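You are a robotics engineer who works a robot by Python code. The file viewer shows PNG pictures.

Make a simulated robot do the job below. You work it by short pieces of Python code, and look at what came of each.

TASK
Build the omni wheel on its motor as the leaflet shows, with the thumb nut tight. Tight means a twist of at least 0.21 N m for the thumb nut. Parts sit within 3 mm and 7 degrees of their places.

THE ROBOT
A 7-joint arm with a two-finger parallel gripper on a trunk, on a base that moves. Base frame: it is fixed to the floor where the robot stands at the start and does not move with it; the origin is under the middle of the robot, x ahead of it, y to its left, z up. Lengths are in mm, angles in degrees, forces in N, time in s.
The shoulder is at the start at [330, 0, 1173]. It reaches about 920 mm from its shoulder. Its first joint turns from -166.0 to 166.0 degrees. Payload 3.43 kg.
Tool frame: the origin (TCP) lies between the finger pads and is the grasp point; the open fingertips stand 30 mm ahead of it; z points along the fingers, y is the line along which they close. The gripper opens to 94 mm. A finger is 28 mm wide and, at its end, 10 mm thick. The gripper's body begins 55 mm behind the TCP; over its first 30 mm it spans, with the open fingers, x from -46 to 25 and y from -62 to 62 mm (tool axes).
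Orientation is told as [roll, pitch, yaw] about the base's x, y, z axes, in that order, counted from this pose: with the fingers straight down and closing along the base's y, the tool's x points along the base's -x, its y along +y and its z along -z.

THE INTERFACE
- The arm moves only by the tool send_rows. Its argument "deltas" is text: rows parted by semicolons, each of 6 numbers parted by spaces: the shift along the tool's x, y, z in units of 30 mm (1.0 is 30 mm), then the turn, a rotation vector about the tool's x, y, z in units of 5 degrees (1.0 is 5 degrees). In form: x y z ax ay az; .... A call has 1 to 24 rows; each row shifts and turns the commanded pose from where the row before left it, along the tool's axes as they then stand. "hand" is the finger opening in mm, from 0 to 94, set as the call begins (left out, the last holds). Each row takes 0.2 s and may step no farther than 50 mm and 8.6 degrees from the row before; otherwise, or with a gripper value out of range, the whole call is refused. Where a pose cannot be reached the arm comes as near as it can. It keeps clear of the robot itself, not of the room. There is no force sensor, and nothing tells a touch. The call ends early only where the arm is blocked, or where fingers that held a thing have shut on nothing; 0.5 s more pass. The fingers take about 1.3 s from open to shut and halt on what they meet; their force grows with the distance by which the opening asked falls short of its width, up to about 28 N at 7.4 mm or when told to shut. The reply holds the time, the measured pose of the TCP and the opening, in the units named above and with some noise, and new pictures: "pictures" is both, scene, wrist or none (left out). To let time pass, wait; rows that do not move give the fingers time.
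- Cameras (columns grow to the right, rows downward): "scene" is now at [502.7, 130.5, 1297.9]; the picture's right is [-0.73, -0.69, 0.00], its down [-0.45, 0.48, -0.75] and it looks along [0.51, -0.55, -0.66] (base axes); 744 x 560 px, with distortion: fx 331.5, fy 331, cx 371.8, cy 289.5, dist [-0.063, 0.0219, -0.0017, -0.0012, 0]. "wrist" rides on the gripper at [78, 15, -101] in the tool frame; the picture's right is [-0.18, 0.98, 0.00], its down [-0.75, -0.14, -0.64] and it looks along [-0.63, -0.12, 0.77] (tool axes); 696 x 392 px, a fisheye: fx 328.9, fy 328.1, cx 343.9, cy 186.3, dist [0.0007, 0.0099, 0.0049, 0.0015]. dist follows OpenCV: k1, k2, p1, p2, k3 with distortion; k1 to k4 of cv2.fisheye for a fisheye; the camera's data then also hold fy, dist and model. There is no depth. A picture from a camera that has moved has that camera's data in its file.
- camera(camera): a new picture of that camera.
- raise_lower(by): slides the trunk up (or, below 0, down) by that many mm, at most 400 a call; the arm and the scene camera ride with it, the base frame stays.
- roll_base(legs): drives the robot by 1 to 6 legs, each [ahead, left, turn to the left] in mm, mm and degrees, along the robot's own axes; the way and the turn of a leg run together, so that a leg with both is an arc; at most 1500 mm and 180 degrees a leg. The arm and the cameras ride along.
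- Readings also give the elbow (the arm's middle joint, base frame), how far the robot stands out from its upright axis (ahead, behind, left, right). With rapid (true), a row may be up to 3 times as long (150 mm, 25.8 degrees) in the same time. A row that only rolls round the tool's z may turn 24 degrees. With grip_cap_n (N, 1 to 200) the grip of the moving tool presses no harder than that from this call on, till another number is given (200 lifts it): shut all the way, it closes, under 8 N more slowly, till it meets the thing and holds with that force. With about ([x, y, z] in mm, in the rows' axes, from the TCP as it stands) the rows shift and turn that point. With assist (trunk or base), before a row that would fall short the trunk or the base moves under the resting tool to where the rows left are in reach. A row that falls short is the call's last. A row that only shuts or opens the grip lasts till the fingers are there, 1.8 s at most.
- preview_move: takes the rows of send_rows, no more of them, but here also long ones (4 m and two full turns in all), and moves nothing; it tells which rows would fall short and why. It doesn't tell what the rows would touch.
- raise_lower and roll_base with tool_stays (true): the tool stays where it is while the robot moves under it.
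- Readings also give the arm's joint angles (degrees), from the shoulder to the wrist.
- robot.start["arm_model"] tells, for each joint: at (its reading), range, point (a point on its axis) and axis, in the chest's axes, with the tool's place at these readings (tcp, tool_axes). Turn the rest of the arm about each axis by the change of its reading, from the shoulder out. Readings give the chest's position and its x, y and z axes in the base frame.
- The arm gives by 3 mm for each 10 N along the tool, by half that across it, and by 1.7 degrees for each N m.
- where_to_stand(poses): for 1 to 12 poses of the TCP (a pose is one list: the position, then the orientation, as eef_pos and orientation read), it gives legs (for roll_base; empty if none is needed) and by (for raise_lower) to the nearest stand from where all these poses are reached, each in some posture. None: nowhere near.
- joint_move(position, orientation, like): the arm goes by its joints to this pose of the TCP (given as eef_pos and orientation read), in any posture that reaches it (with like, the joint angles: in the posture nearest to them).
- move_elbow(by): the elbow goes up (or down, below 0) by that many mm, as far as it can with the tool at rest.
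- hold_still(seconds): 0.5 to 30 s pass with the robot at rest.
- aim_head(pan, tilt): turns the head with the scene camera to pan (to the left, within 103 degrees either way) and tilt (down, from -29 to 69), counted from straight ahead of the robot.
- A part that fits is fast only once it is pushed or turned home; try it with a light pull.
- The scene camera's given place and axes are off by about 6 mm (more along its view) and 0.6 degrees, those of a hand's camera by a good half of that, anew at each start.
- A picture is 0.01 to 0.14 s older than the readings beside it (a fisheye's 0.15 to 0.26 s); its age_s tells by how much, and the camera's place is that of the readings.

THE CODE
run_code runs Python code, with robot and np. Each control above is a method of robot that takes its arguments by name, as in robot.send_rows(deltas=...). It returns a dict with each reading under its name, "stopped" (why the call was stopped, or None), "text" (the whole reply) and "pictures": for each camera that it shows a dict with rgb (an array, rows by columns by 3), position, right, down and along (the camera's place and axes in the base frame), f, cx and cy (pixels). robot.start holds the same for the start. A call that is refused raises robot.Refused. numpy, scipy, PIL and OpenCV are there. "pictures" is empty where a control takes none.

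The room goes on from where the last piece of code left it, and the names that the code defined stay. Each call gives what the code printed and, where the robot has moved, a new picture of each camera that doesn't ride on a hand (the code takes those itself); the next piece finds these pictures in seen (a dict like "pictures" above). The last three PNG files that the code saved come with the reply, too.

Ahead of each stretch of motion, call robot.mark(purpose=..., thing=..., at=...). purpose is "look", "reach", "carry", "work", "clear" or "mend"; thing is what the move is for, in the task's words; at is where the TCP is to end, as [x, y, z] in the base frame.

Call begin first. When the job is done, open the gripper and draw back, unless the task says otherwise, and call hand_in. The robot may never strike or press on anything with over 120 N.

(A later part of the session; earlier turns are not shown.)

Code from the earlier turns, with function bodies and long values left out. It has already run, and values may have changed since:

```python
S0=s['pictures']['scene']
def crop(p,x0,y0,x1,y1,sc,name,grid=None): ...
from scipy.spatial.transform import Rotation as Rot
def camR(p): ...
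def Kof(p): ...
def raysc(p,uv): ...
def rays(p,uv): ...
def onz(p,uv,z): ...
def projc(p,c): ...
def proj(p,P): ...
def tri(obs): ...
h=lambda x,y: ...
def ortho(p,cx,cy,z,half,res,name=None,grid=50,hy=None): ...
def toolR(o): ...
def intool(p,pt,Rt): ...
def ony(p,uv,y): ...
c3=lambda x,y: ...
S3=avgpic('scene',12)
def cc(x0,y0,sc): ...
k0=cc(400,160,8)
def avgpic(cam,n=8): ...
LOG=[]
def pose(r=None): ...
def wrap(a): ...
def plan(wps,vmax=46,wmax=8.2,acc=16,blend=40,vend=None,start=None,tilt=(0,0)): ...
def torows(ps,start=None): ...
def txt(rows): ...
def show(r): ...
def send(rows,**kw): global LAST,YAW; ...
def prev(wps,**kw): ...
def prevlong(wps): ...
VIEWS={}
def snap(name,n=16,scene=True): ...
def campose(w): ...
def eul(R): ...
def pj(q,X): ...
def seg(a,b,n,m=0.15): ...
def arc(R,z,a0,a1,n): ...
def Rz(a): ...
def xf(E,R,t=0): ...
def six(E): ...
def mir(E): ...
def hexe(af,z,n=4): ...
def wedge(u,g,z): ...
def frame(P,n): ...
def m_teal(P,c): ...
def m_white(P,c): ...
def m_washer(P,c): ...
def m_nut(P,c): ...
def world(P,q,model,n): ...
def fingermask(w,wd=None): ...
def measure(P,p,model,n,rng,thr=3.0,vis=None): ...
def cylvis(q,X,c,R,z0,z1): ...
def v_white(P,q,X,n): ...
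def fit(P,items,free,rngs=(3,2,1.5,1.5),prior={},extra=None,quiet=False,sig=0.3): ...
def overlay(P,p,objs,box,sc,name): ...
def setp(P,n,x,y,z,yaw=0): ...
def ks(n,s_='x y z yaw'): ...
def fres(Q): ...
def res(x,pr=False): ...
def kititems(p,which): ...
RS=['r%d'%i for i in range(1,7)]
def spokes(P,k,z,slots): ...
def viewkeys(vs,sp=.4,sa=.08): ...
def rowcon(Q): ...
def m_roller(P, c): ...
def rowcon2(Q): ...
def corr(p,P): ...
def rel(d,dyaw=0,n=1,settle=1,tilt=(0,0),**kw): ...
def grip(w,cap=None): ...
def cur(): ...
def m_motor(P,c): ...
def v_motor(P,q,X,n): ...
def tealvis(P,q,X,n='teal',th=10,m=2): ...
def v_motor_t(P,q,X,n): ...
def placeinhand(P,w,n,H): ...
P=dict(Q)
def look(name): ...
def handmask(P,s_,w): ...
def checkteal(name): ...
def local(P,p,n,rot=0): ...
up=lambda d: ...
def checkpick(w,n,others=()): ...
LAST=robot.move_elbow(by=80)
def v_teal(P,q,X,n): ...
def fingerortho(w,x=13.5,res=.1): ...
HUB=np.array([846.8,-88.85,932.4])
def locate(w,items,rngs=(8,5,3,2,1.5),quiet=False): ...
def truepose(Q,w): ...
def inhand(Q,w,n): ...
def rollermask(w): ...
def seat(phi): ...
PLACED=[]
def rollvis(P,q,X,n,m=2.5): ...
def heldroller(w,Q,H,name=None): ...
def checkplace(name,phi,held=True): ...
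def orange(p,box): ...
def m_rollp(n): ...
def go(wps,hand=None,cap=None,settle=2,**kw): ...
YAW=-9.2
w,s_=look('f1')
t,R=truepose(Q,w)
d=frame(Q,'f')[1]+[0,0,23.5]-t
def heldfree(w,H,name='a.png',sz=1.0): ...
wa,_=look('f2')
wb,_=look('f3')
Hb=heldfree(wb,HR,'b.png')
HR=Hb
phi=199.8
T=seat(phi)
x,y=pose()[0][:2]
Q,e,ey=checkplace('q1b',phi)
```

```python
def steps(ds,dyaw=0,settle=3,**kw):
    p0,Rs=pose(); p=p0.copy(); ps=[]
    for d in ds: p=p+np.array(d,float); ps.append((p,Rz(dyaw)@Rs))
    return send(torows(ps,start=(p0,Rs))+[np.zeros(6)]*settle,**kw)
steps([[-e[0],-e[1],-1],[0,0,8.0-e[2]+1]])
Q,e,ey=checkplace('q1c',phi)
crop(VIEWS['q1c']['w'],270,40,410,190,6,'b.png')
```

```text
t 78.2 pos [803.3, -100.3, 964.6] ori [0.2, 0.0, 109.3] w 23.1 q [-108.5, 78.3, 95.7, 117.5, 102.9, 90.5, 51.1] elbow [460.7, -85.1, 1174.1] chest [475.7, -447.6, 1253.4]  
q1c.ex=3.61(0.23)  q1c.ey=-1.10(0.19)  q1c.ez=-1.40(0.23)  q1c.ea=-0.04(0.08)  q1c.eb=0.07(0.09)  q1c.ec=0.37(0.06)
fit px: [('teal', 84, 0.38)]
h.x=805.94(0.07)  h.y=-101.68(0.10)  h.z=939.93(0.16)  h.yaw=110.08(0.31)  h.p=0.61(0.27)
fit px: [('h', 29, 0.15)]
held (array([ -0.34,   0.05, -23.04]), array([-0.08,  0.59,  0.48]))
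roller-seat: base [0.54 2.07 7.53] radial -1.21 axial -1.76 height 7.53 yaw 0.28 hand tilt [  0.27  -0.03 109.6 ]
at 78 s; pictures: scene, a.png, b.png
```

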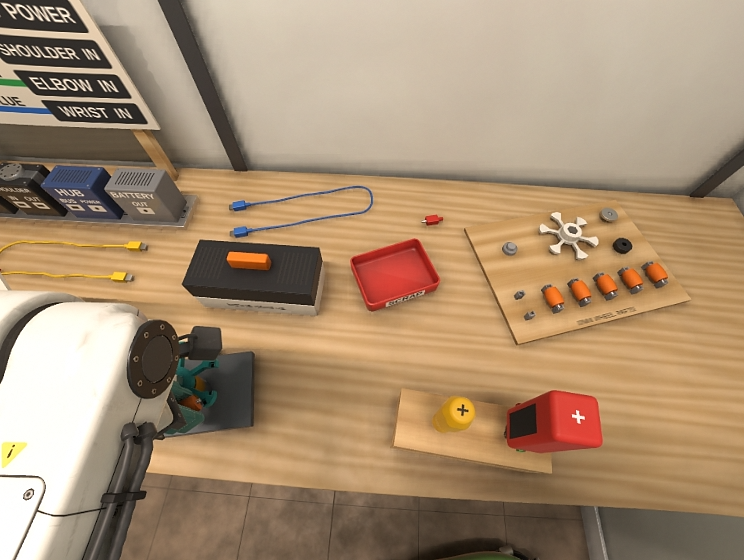

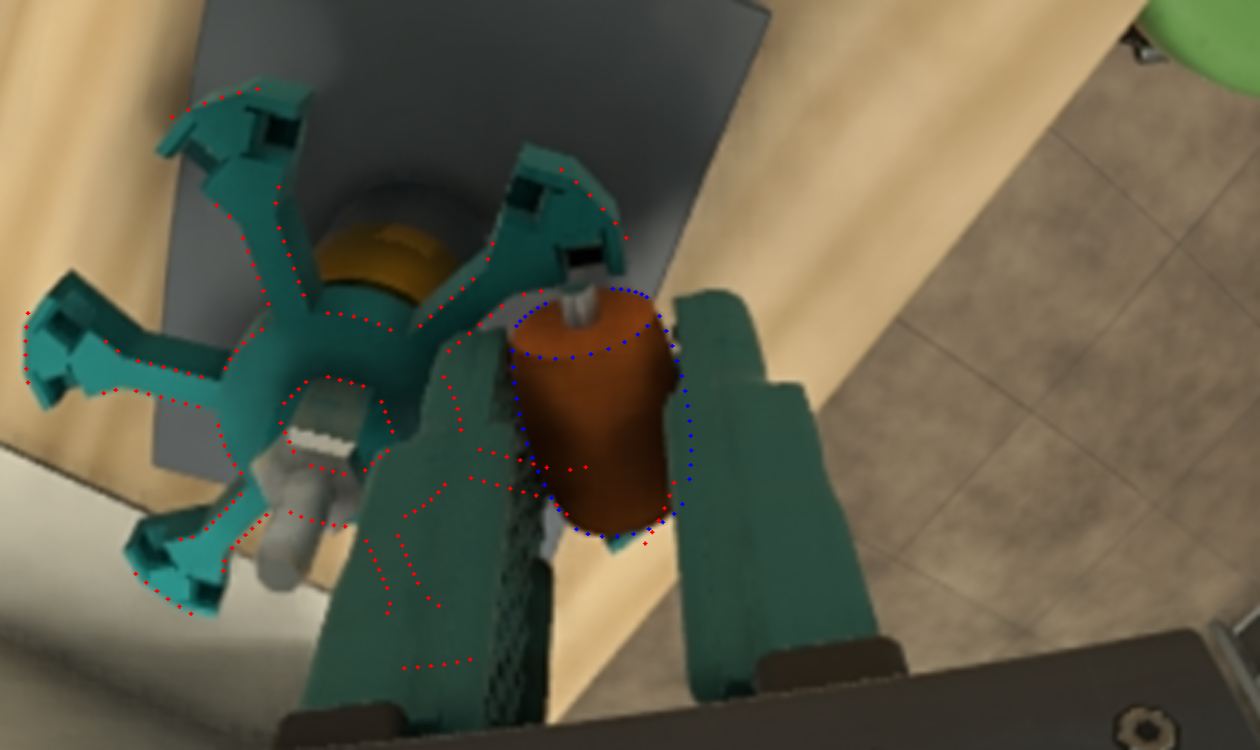

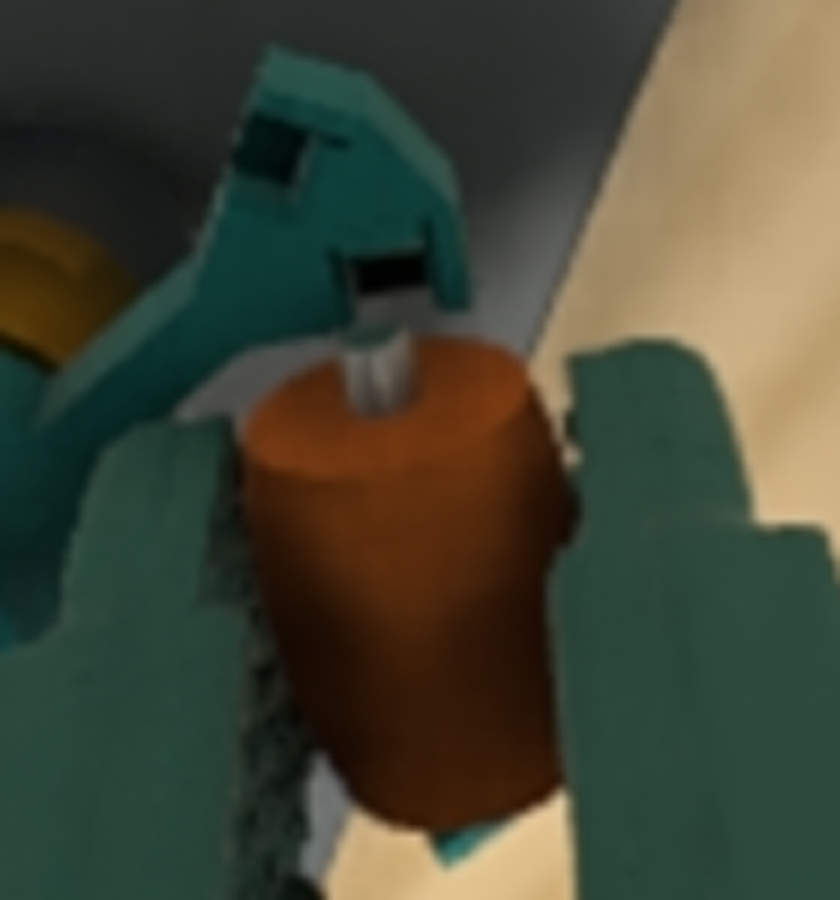

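```python
def hubtilt(name):
    w=VIEWS[name]['w']; Q0=dict(P); placeinhand(Q0,w,'h',HR)
    def vis(P_,q,X,n):
        ok=v_teal(P_,q,X,'teal')&rollvis(Q0,q,X,'h',4)
        for m in PLACED: ok&=rollvis(P_,q,X,m,3)
        return ok
    Q=fit(P,[(w,m_teal,'teal',vis)],ks('teal'),rngs=(8,5,3),quiet=True)
    Q=fit(Q,[(w,m_teal,'teal',vis)],ks('teal','x y z yaw a b'),rngs=(3,2,1.5)); t,R=campose(w); print(t,eul(R))
for n in ('q1a','q1b','q1c'): hubtilt(n)
a=VIEWS['q1b']['w']['rgb'];b=VIEWS['q1c']['w']['rgb']
crop(np.dstack([a[...,1],b[...,1],b[...,1]]),100,0,500,240,3,'a.png')
AM=robot.start['arm_model']
def fk(q,r=None):
    r=r or LAST; T=np.eye(4); ptsl=[]
    for i in range(7):
        ax=np.array(AM['axis'][i]); p=np.array(AM['point'][i]); R=Rot.from_rotvec(ax/np.linalg.norm(ax)*np.radians(q[i]-AM['at'][i])).as_matrix()
        M=np.eye(4); M[:3,:3]=R; M[:3,3]=p-R@p; ptsl.append((T@np.r_[p,1])[:3]); T=T@M
    ptsl.append((T@np.r_[AM['tcp'],1])[:3]); Cx=np.array(r['chest axes']).T
    return np.array(ptsl)@Cx.T+r['chest position']
for r_ in LOG[-3:]: print(fk(r_['joint angles'],r_)[-1],r_['eef_pos'])
print(LAST['text'])
```

```text
teal.x=844.27(0.05)  teal.y=-86.26(0.10)  teal.z=933.61(0.21)  teal.yaw=-10.43(0.06)  teal.a=-0.10(0.15)  teal.b=0.09(0.23)
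fit px: [('teal', 84, 0.19)]
[ 804.41 -102.71  973.35] [ -0.09  -0.31 109.94]
teal.x=844.38(0.06)  teal.y=-86.63(0.10)  teal.z=933.02(0.20)  teal.yaw=-10.40(0.06)  teal.a=-0.13(0.14)  teal.b=0.04(0.22)
fit px: [('teal', 83, 0.21)]
[ 803.52 -101.83  967.83] [  0.14   0.03 109.14]
teal.x=844.09(0.05)  teal.y=-87.62(0.09)  teal.z=933.46(0.19)  teal.yaw=-11.06(0.06)  teal.a=-0.17(0.14)  teal.b=-1.12(0.22)
fit px: [('teal', 84, 0.2)]
[ 803.   -100.06  964.41] [  0.19  -0.04 109.22]
[ 805.15 -103.16  972.14] [804.6, -105.3, 972.0]
[ 804.2  -102.1   966.83] [804.6, -103.1, 967.3]
[803.78 -99.39 963.56] [803.3, -100.3, 964.6]
time: 78.2
eef_pos: [803.3, -100.3, 964.6]
orientation: [0.2, 0.0, 109.3]
gripper_width: 23.1
joint angles: [-108.5, 78.3, 95.7, 117.5, 102.9, 90.5, 51.1]
elbow: [460.7, -85.1, 1174.1]
joints allow a turn about the tool's z of: [120.0, -230.0]
trunk travel left (down, up): [-449.0, 161.0]
robot x, y, heading: [149.4, -389.7, -10.0]
stands out: [646.0, 450.0, 449.0, 315.0]
chest position: [475.7, -447.6, 1253.4]
chest axes: [[0.9843, -0.1767, -0.0001], [0.1767, 0.9843, -0.0002], [0.0001, 0.0001, 1.0]]
head pan, tilt: [-8.0, 62.0]
at 78 s; pictures: a.png
```

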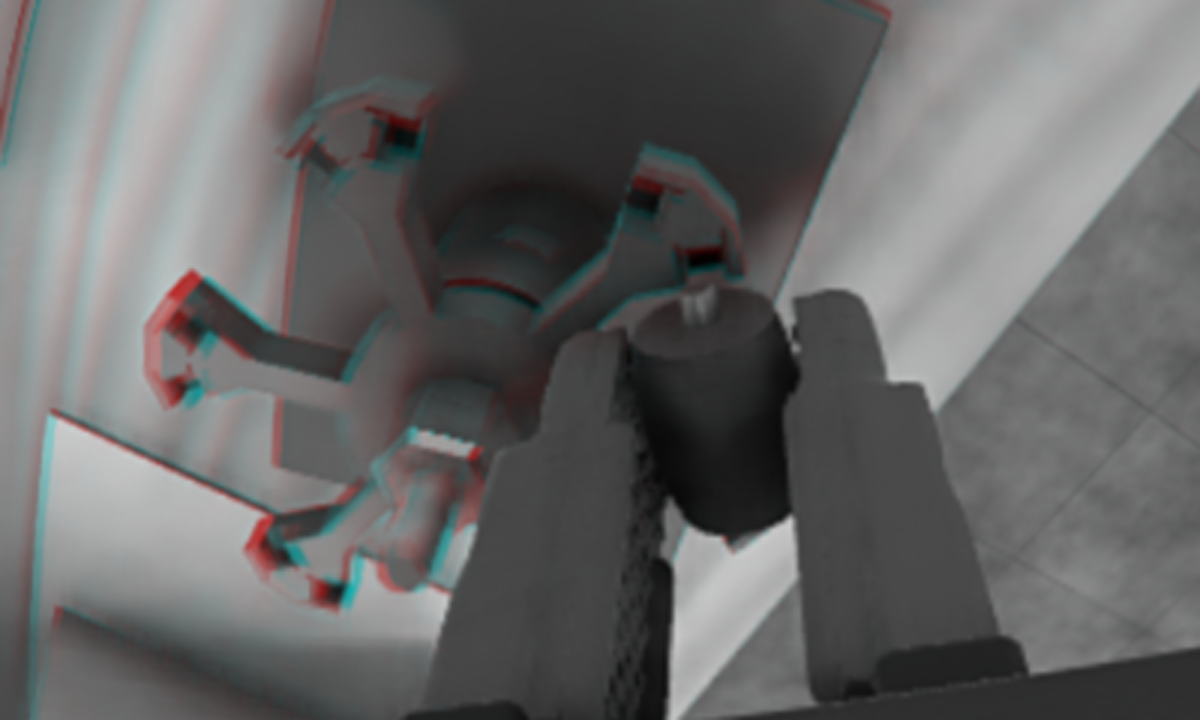

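```python
steps([[-0.4,-1.8,0.3]])
Q,e,ey=checkplace('q1d',phi); hubtilt('q1d'); print(fk(LAST['joint angles'])[-1])
crop(VIEWS['q1d']['w'],270,40,410,190,6,'b.png')
```

```text
t 79.1 pos [802.0, -102.7, 963.6] ori [0.0, 0.0, 109.1] w 23.1 q [-108.7, 78.3, 95.9, 118.2, 103.1, 90.5, 50.7] elbow [457.9, -84.6, 1176.5] chest [475.7, -447.6, 1253.4]  
q1d.ex=1.21(0.23)  q1d.ey=-0.98(0.20)  q1d.ez=-1.08(0.27)  q1d.ea=0.06(0.09)  q1d.eb=0.06(0.09)  q1d.ec=-0.57(0.07)
fit px: [('teal', 83, 0.4)]
h.x=804.50(0.07)  h.y=-103.69(0.10)  h.z=939.18(0.16)  h.yaw=108.94(0.32)  h.p=0.55(0.28)
fit px: [('h', 29, 0.19)]
held (array([ -0.32,   0.03, -23.07]), array([-0.04,  0.62,  0.49]))
roller-seat: base [-0.9   0.07  6.78] radial 0.82 axial -0.37 height 6.78 yaw -0.86 hand tilt [  0.09  -0.12 108.45]
teal.x=844.85(0.06)  teal.y=-87.68(0.09)  teal.z=932.58(0.20)  teal.yaw=-9.00(0.07)  teal.a=-0.04(0.14)  teal.b=-0.99(0.22)
fit px: [('teal', 82, 0.19)]
[ 802.59 -102.64  963.24] [  0.05  -0.04 109.03]
[ 802.42 -102.22  963.42]
at 79 s; pictures: scene, a.png, b.png
```

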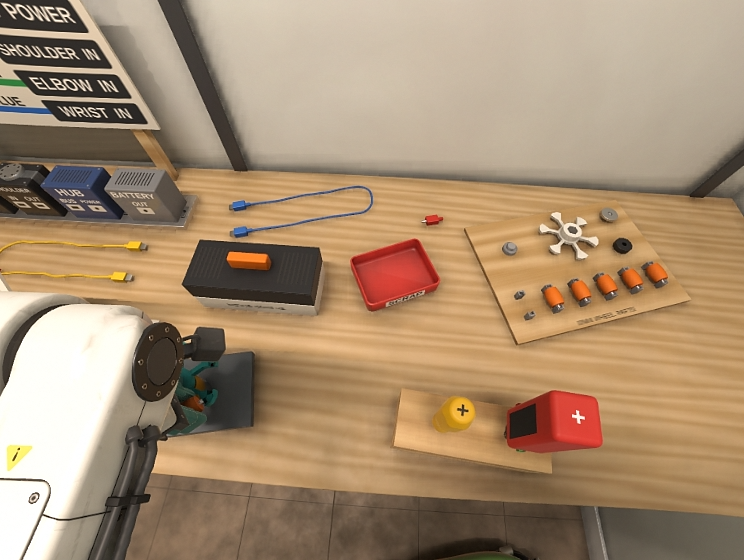

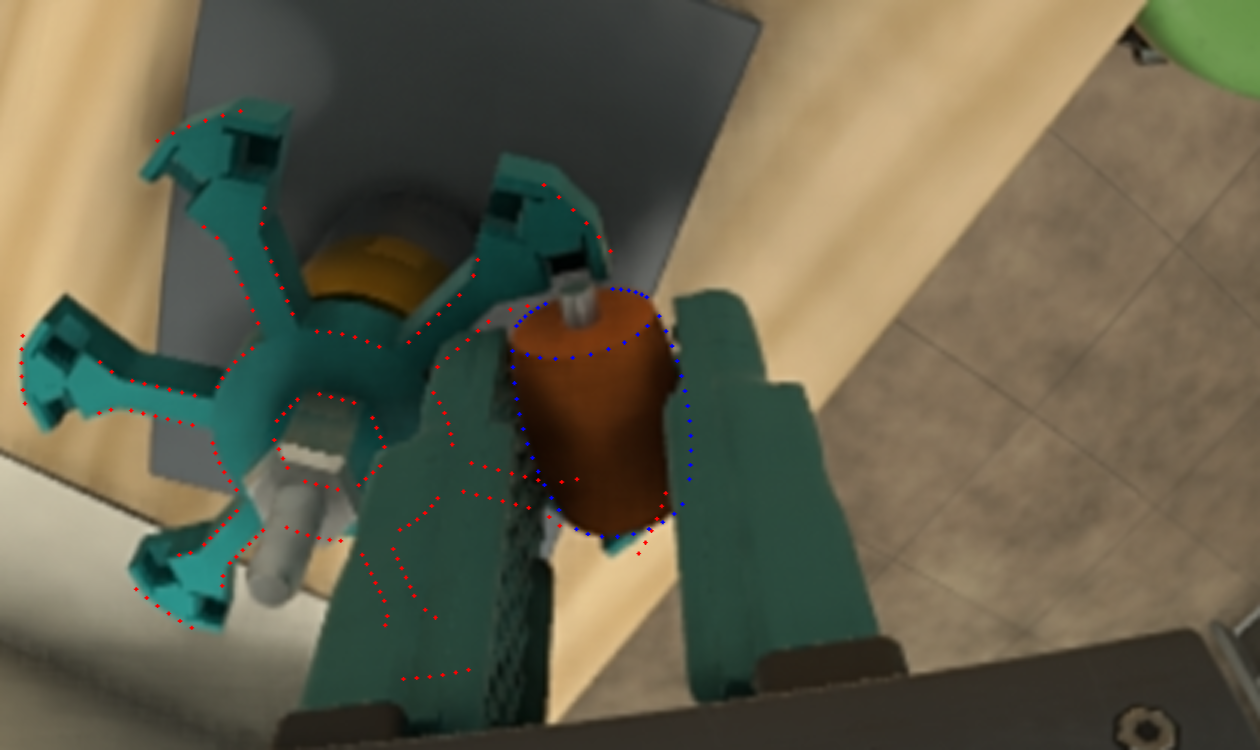

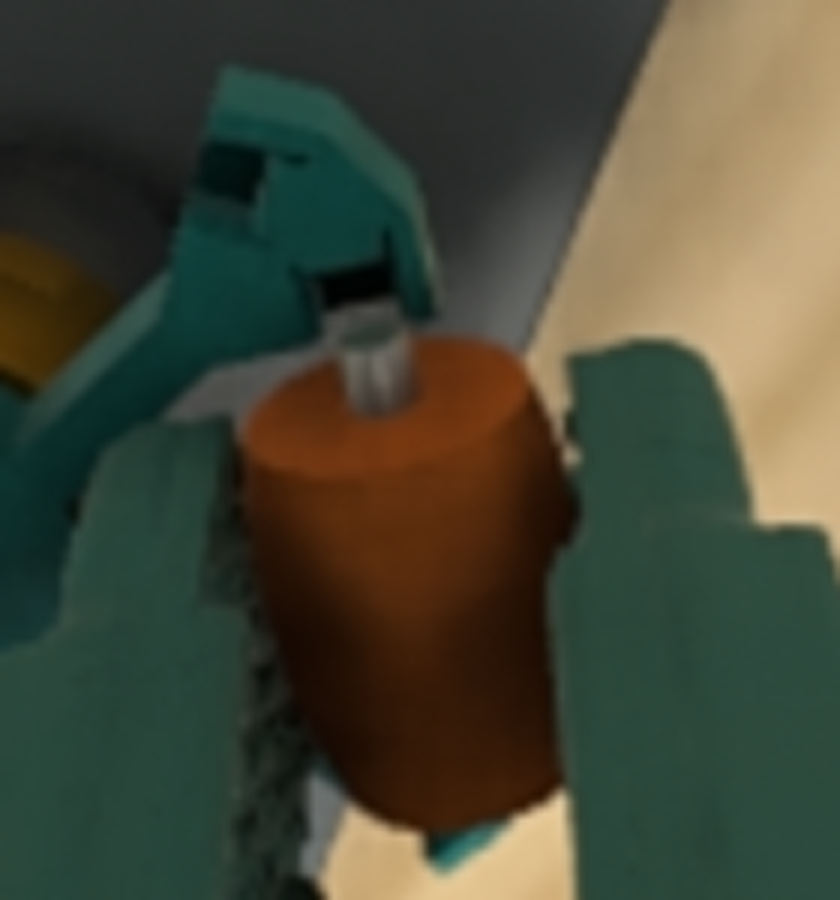

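```python
PLACED=[]   # gap indices (degrees in hub frame) that hold a roller
def m_seated(a):
    def mod(P_,c):
        R=Rz(a+90); t=Rz(a)@[44,0,P_['sz']]; return xf(m_roller(P_,R.T@(c-t)),R,t)
    return mod
P['sz']=-2.5
def seatedvis(P_,q,X,a,m=2):
    R,t=frame(P_,'teal'); Q={}; setp(Q,'t',*(t+R@Rz(a)@[44,0,P_['sz']]),P_['teal.yaw']+a+90); return rollvis(Q,q,X,'t',m)
def hubitems(w,Q0=None):
    def mk(own):
        def vis(P_,q,X,n):
            ok=v_teal(P_,q,X,'teal')
            if Q0: ok&=rollvis(Q0,q,X,'h',4)
            for a in PLACED:
                if a!=own: ok&=seatedvis(P_,q,X,a)
            return ok
        return vis
    return [(w,m_teal,'teal',mk(None))]+[(w,m_seated(a),'teal',mk(a)) for a in PLACED]
def fithub(w,Q0=None):
    it=hubitems(w,Q0); best=None
    pr={'teal.yaw':(P['teal.yaw'],2),'teal.z':(HUB[2],2)}
    Q=fit(P,it,ks('teal','x y z'),rngs=(9,7,5),prior=pr,quiet=True,sig=1.5)
    Q=fit(Q,it,ks('teal'),rngs=(5,3),prior=pr,quiet=True,sig=.6)
    pr.update({'teal.a':(0,.7),'teal.b':(0,.7)})
    return fit(Q,it[:1] if len(measure(Q,w,m_teal,'teal',2,vis=it[0][3])[0])>45 else it,ks('teal','x y z yaw a b'),rngs=(3,2,1.5),prior=pr)
def checkplace(name,a,new=True):
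    w=look(name)[0] if new else VIEWS[name]['w']
    Q0,Hn,mod=heldroller(w,P,HR); Q=fithub(w,Q0); Q.update({k:v for k,v in Q0.items() if k.startswith('h.')})
    R,t=frame(Q,'teal'); Rg=R@Rz(a); loc=Rg.T@(frame(Q,'h')[1]-t)-[44,0,0]; e=Rz(Q['teal.yaw']+a)@loc; ey=(Q['h.yaw']-Q['teal.yaw']-a)%180-90
    print('roller-seat: base',e,'radial %.2f axial %.2f height %.2f yaw %.2f'%(*loc,ey),'tip gap %.2f'%(loc[2]-30.5-Hn[0][2]))
    overlay(Q,w,[(m_teal,'teal'),(mod,'h')]+[(m_seated(b),'teal') for b in PLACED],(130,0,570,250),3,'a.png')
    crop(w,270,40,410,190,5,'b.png')
    return Q,e,ey,loc
Q,e,ey,loc=checkplace('q1d',210,False)
steps([[-e[0]*.7,-e[1],1.2]],0.5)
Q,e,ey,loc=checkplace('q1e',210)
```

```text
h.x=802.70(0.07)  h.y=-102.93(0.10)  h.z=940.19(0.17)  h.yaw=109.42(0.32)  h.p=0.49(0.28)
fit px: [('h', 30, 0.2)]
held (array([ -0.32,  -0.03, -23.05]), array([-0.  ,  0.49,  0.4 ]))
teal.x=844.82(0.06)  teal.y=-87.73(0.09)  teal.z=932.68(0.19)  teal.yaw=-9.00(0.07)  teal.a=-0.02(0.14)  teal.b=-0.88(0.21)
fit px: [('teal', 82, 0.19)]
roller-seat: base [-0.92  0.56  8.15] radial 0.66 axial -0.86 height 8.15 yaw -1.58 tip gap 0.70
t 80.0 pos [803.9, -102.7, 964.9] ori [0.2, 0.0, 109.6] w 23.1 q [-108.5, 78.3, 95.7, 118.1, 102.9, 90.6, 50.1] elbow [457.5, -83.5, 1173.1] chest [475.7, -447.6, 1253.4]  
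h.x=803.98(0.07)  h.y=-101.63(0.10)  h.z=941.99(0.15)  h.yaw=110.16(0.30)  h.p=0.55(0.26)
fit px: [('h', 29, 0.14)]
held (array([ -0.29,   0.03, -23.14]), array([-0.  ,  0.55,  0.51]))
teal.x=845.43(0.05)  teal.y=-86.02(0.09)  teal.z=933.18(0.20)  teal.yaw=-9.10(0.06)  teal.a=-0.07(0.13)  teal.b=0.08(0.21)
fit px: [('teal', 82, 0.22)]
roller-seat: base [-0.36  0.08  8.73] radial 0.31 axial -0.20 height 8.73 yaw -0.74 tip gap 1.37
at 80 s; pictures: scene, a.png, b.png
```

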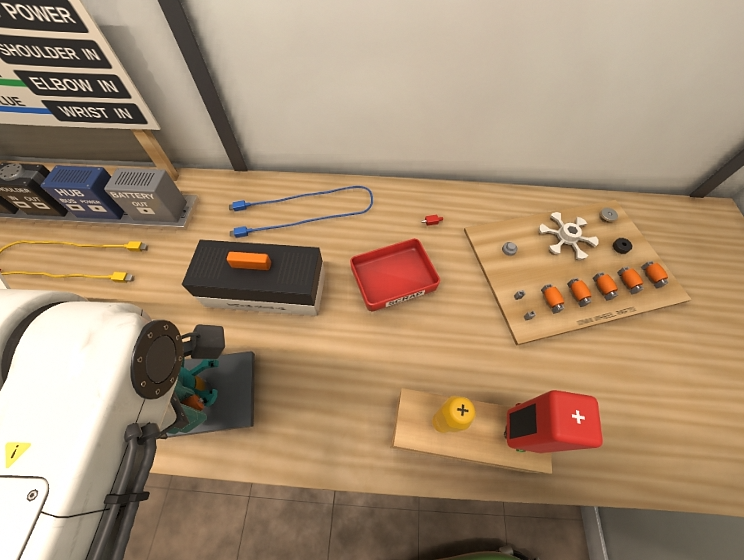

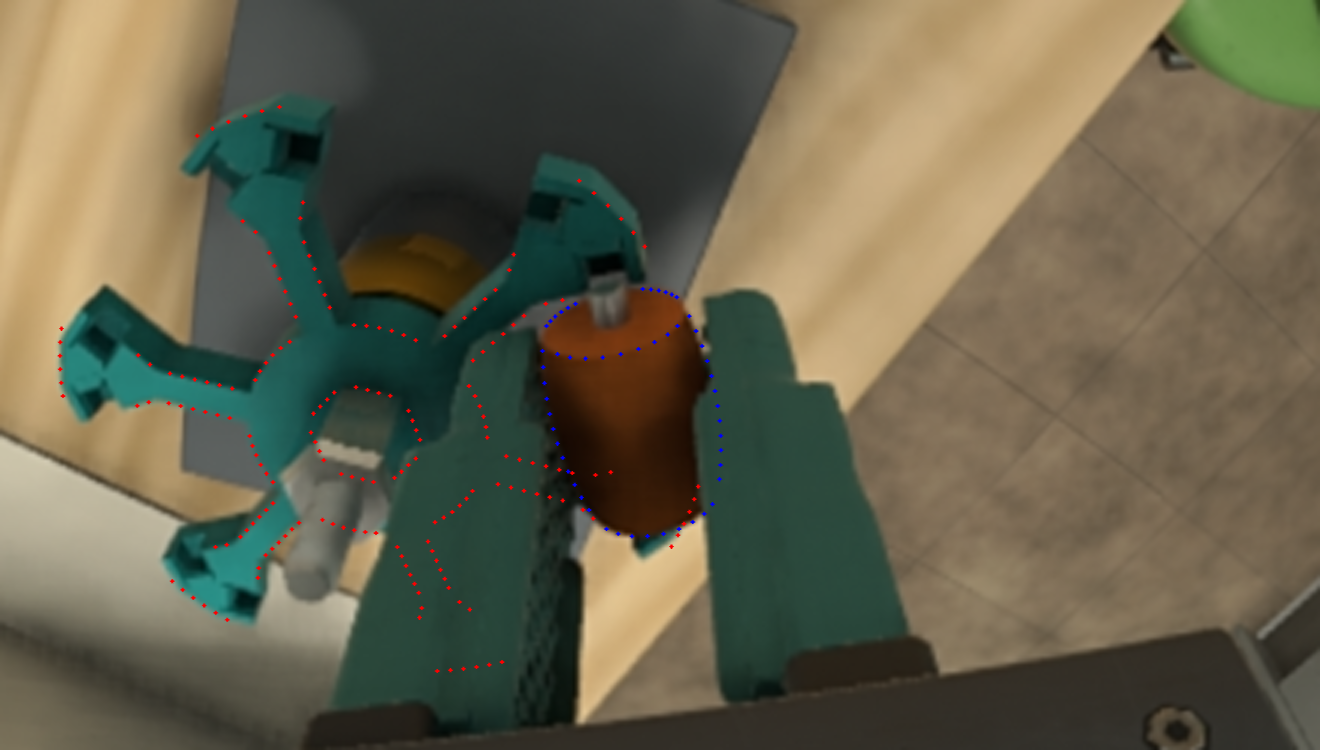

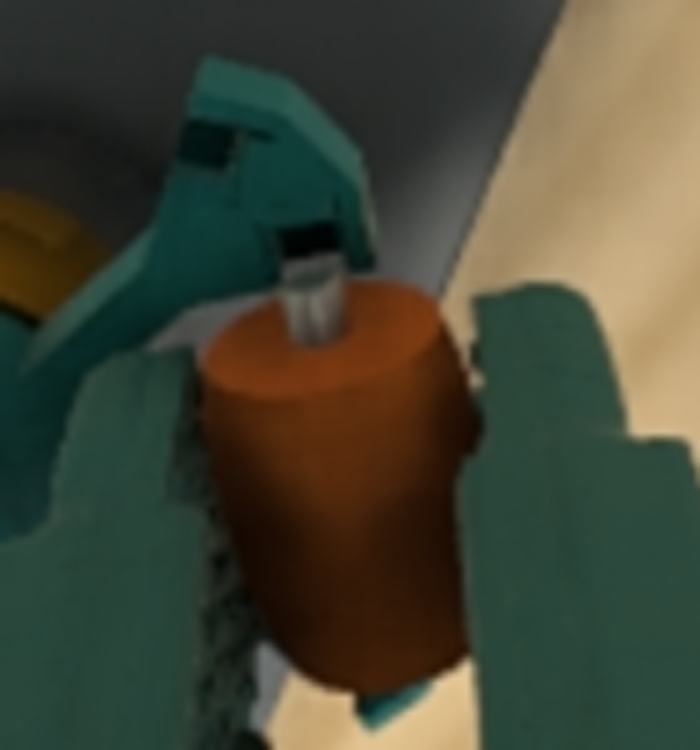

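```python
P['teal.yaw']=Q['teal.yaw']
robot.mark(purpose='clear',thing='roller 1',at=[804,-103,1005])
send([np.zeros(6)]*4,hand=27.5)
w,s_=look('q1f'); PLACED.append(210); Q=fithub(w)
overlay(Q,w,[(m_teal,'teal')]+[(m_seated(b),'teal') for b in PLACED],(130,0,570,250),3,'a.png'); crop(w,270,30,410,180,6,'b.png')
```

```text
t 81.8 pos [804.3, -102.4, 965.1] ori [0.2, 0.0, 109.6] w 29.0 q [-108.4, 78.3, 95.7, 117.9, 102.8, 90.7, 50.2] elbow [462.1, -83.3, 1175.1] chest [475.7, -447.6, 1253.4]  
teal.x=845.30(0.04)  teal.y=-86.20(0.07)  teal.z=933.75(0.11)  teal.yaw=-10.30(0.06)  teal.a=1.09(0.14)  teal.b=-3.16(0.13)
fit px: [('teal', 88, 0.24)]
at 82 s; pictures: scene, a.png, b.png
```

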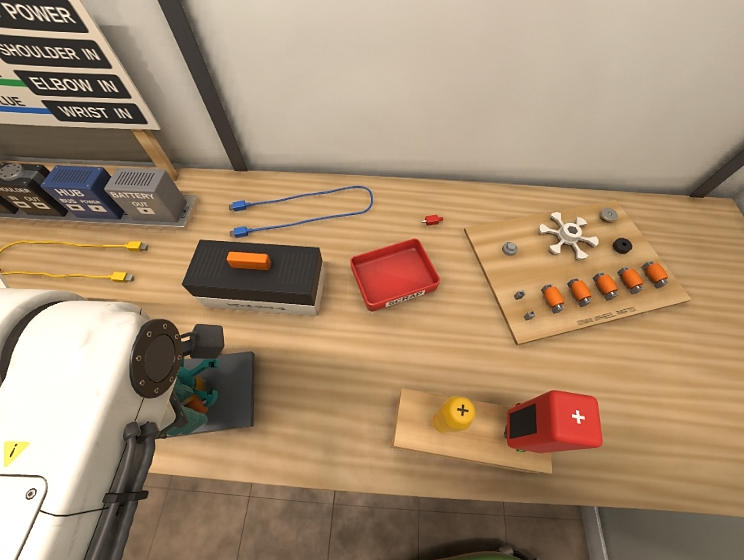

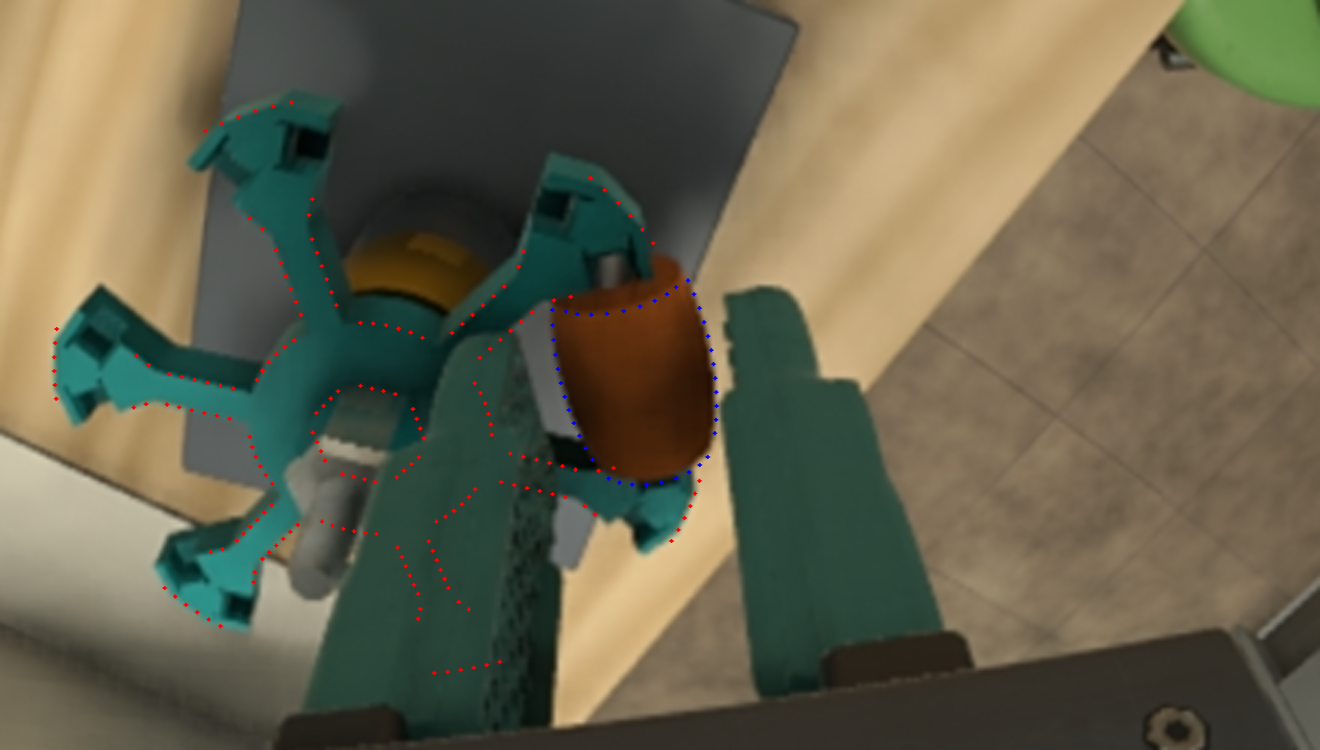

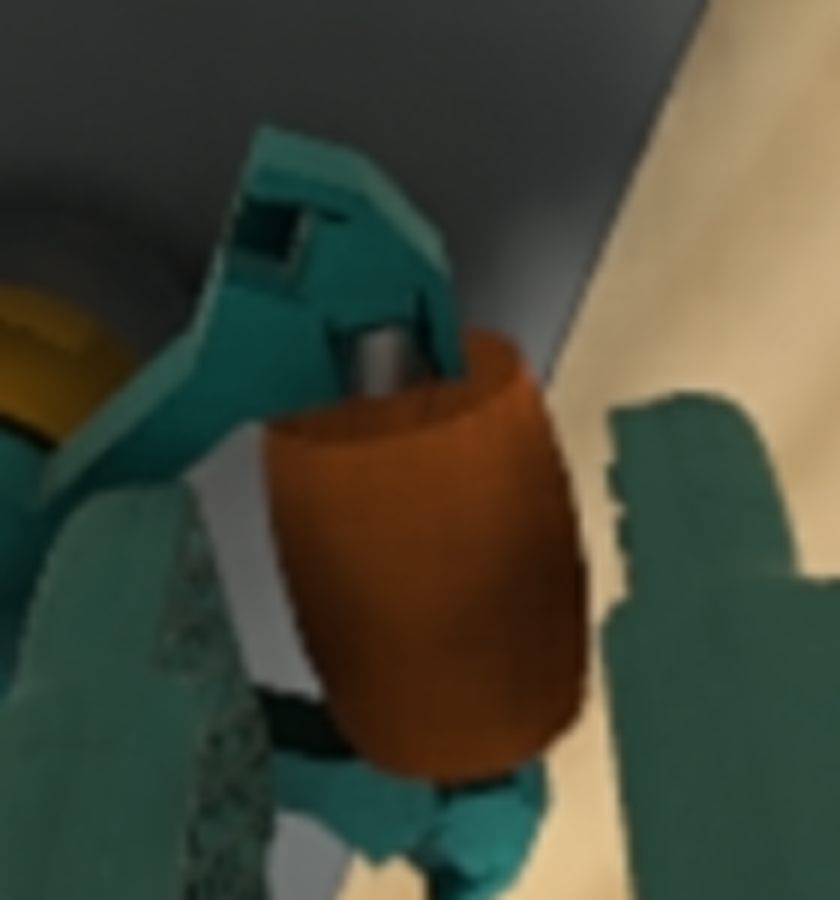

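```python
print('red',tri([(corr(S0,P),k0(1133,157)),(corr(S3,P),(579,416.5))])[0],'yellow',tri([(corr(S0,P),k0(771,346)),(corr(S3,P),(462.5,410))])[0])
Qz=fit(Q,hubitems(w),ks('teal','x y z yaw a b')+['sz'],rngs=(2,1.5)); P['sz']=Qz['sz']
for k in ('yaw','a','b'): P['teal.'+k]=Qz['teal.'+k]
LAST=robot.raise_lower(by=70); show(LAST)
def reachroller(n,yaw,first=None):
    X=frame(P,n)[1]; robot.mark(purpose='reach',thing='roller '+n[1],at=[round(X[0]),round(X[1]),896])
    y0=YAW; p=pose()[0]; wp=[]
    if p[2]<1010: wp.append([p[0],p[1],1030,y0])
    wp+=[[860,-400,1030,y0+(yaw-y0)*.6],[X[0]+4,X[1]+25,1000,yaw],[X[0],X[1],924,yaw]]
    go(wp,hand=38,blend=35,vend=13)
    w,s_=look('p'+n); near=[m for m in RS[RS.index(n):]][:4]
    it=kititems(w,near+(['nut','white'] if len(near)<3 and abs(yaw)<30 else []))
    Q=locate(w,it,rngs=(12,8,5,3,2,1.5)); print('rel hand',inhand(Q,w,n))
    overlay(Q,w,[(i[1],i[2]) for i in it],(0,0,696,250),2,'a.png'); return Q,w
Q,w=reachroller('r2',175.2)
```

```text
red [ 658.4  -467.97 1075.53] yellow [ 696.24 -388.74 1045.71]
teal.x=845.37(0.03)  teal.y=-86.09(0.05)  teal.z=933.58(0.09)  teal.yaw=-10.32(0.06)  teal.a=1.32(0.12)  teal.b=-3.31(0.12)  sz=-3.45(0.17)
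fit px: [('teal', 87, 0.24), ('teal', 42, 0.3)]
t 83.2 pos [803.0, -102.7, 1034.3] ori [0.2, 0.0, 109.6] w 29.0 q [-108.6, 77.9, 95.7, 117.9, 103.2, 90.9, 50.3] elbow [459.7, -85.5, 1241.8] chest [475.1, -447.3, 1325.5]  
t 87.2 pos [821.4, -665.7, 923.9] ori [0.0, 0.0, 175.1] w 37.9 q [-38.9, 61.5, 107.6, 123.3, 123.0, 92.3, -93.4] elbow [774.7, -325.5, 1137.0] chest [475.4, -447.3, 1323.4]  
   rows 17 err [ 2.7  -1.98 -0.1 ] -0.1
pr2.ex=1.20(0.22)  pr2.ey=-0.40(0.18)  pr2.ez=-1.35(0.17)  pr2.ea=0.13(0.05)  pr2.eb=-0.06(0.09)  pr2.ec=0.00(0.03)
fit px: [('r2', 42, 0.19), ('r3', 31, 0.19), ('r4', 40, 0.22), ('r5', 40, 0.13)]
rel hand (array([  4.25,  -1.67, -52.01]), array([  -0.24,    0.  , -179.96]))
at 87 s; pictures: scene, a.png
```

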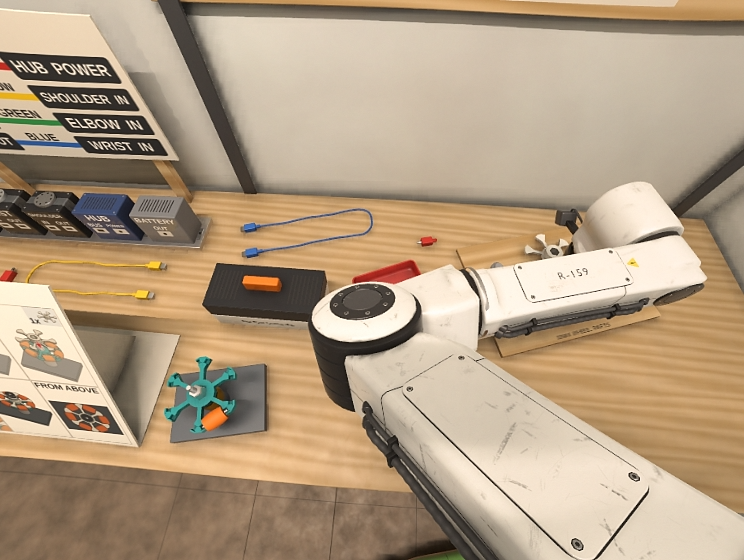

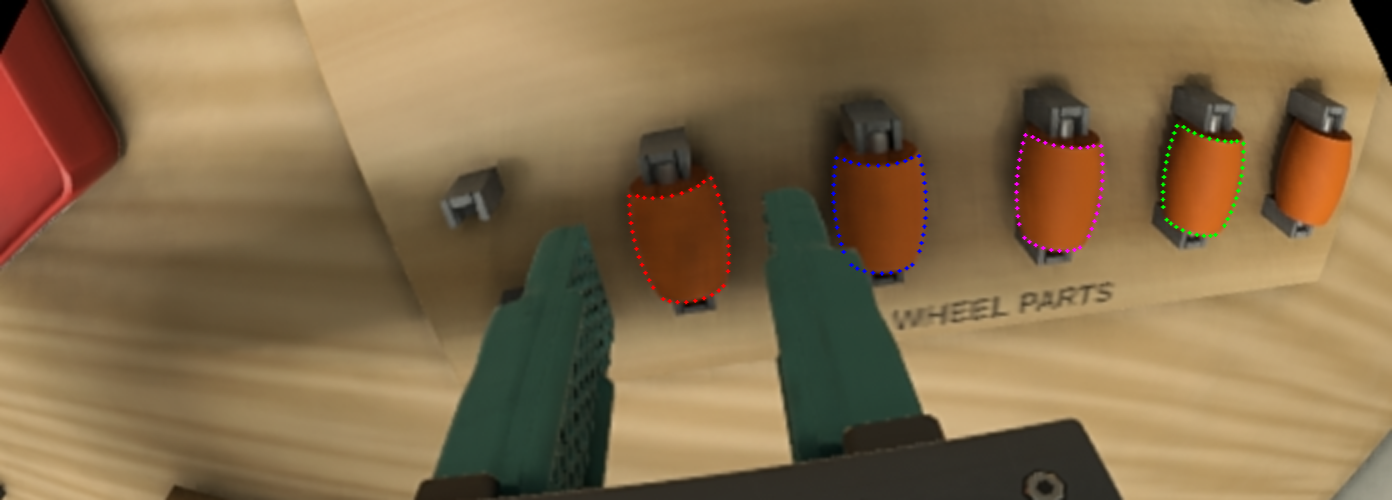

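```python
def pickroller(n,Q,w):
    global HR
    near=RS[RS.index(n):][:4]
    t,R=truepose(Q,w); d=frame(P,n)[1]+[0,0,23.7]-t; dy=-((eul(R)[2]-P[n+'.yaw']+90)%180-90)
    steps([d*[.6,.6,.3],d*[.4,.4,.45],d*[0,0,.25]],dy,settle=2)
    w,_=look('p'+n+'b'); w['mask']=rollermask(w); Q=locate(w,kititems(w,near),quiet=True); H=inhand(Q,w,n); print('before grip',H)
    if H[0][2]<-24.9 or abs(H[0][1])>2.2 or abs(H[0][0])>2.2:
        t,R=truepose(Q,w); steps([(frame(P,n)[1]+[0,0,23.7]-t)*.8],settle=0)
    grip(0,cap=12)
    w,_=look('p'+n+'c'); HR=heldfree(w,(np.array([H[0][0],0,max(H[0][2],-24.5)]),np.zeros(3)),'c.png'); HR[1][1]=0
    assert 22<LAST['gripper_width']<24.5 and HR[0][2]>-25.3
def scenehub(s_):
    Q=fit(P,hubitems(s_),ks('teal','x y yaw a b'),rngs=(3,2,1.5),prior={'teal.a':(0,2),'teal.b':(0,2)}); return Q
def carryroller(n,a,yaw):
    R,t=frame(P,'teal'); T=t+R@Rz(a)@[44,0,0]; x,y=pose()[0][:2]; y0=YAW
    robot.mark(purpose='carry',thing='roller '+n[1],at=[round(T[0]),round(T[1]),round(T[2]+32)])
    Tt=T-Rz(yaw)@[HR[0][0],0,0]+OFF
    go([[x,y,975,y0],[858,-430,1015,y0+(yaw-y0)*.45],[Tt[0],Tt[1],1018,yaw],[Tt[0],Tt[1],T[2]+17-HR[0][2],yaw]],blend=32,acc=12,vend=12,settle=3)
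    return checkplace('q'+n+'a',a)
OFF=np.array([-1,1,0.])
_=scenehub(VIEWS['pr2']['s'])
pickroller('r2',Q,w)
Q,e,ey,loc=carryroller('r2',30,109.7)
```

```text
teal.x=846.81(0.05)  teal.y=-88.78(0.05)  teal.yaw=-10.15(0.10)  teal.a=1.23(0.25)  teal.b=-3.03(0.29)
fit px: [('teal', 150, 0.17), ('teal', 41, 0.19)]
t 88.2 pos [817.5, -661.4, 894.5] ori [-0.1, 0.0, 175.7] w 37.9 q [-39.8, 59.6, 111.3, 121.1, 126.5, 89.7, -93.0] elbow [764.0, -323.3, 1124.5] chest [475.4, -447.2, 1323.4]  
before grip (array([ -0.69,   1.69, -22.72]), array([ -0.11,  -0.05, 179.48]))
t 89.6 pos [817.7, -661.7, 894.7] ori [0.0, 0.0, 175.7] w 23.1 q [-39.9, 59.6, 111.3, 121.2, 126.5, 89.7, -93.0] elbow [765.6, -321.8, 1124.1] chest [475.4, -447.3, 1323.4]  
h.x=817.55(0.20)  h.y=-661.51(0.11)  h.z=871.01(0.31)  h.yaw=175.56(0.40)  h.p=-0.05(0.40)
fit px: [('h', 27, 0.18)]
held (array([ -0.51,   0.04, -22.82]), array([ 0.  , -0.05, -0.03]))
t 94.1 pos [888.6, -72.3, 975.8] ori [-0.1, -0.1, 109.5] w 23.3 q [-93.2, 84.3, 106.3, 96.7, 98.0, 74.7, 54.8] elbow [556.3, -86.7, 1272.9] chest [475.6, -448.7, 1320.0]  
   rows 19 err [1.62 0.28 0.85] -0.2
h.x=888.61(0.06)  h.y=-71.31(0.10)  h.z=953.46(0.16)  h.yaw=109.42(0.25)  h.p=0.61(0.24)
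fit px: [('h', 31, 0.18)]
held (array([ -0.28,   0.12, -23.11]), array([ 0.  ,  0.61, -0.23]))
teal.x=845.11(0.07)  teal.y=-86.31(0.07)  teal.z=933.62(0.18)  teal.yaw=-10.08(0.05)  teal.a=0.71(0.17)  teal.b=-2.87(0.15)
fit px: [('teal', 100, 0.24)]
roller-seat: base [ 3.07  0.23 17.45] radial 2.96 axial -0.83 height 17.45 yaw -0.50 tip gap 10.06
at 94 s; pictures: scene, c.png, a.png, b.png
```

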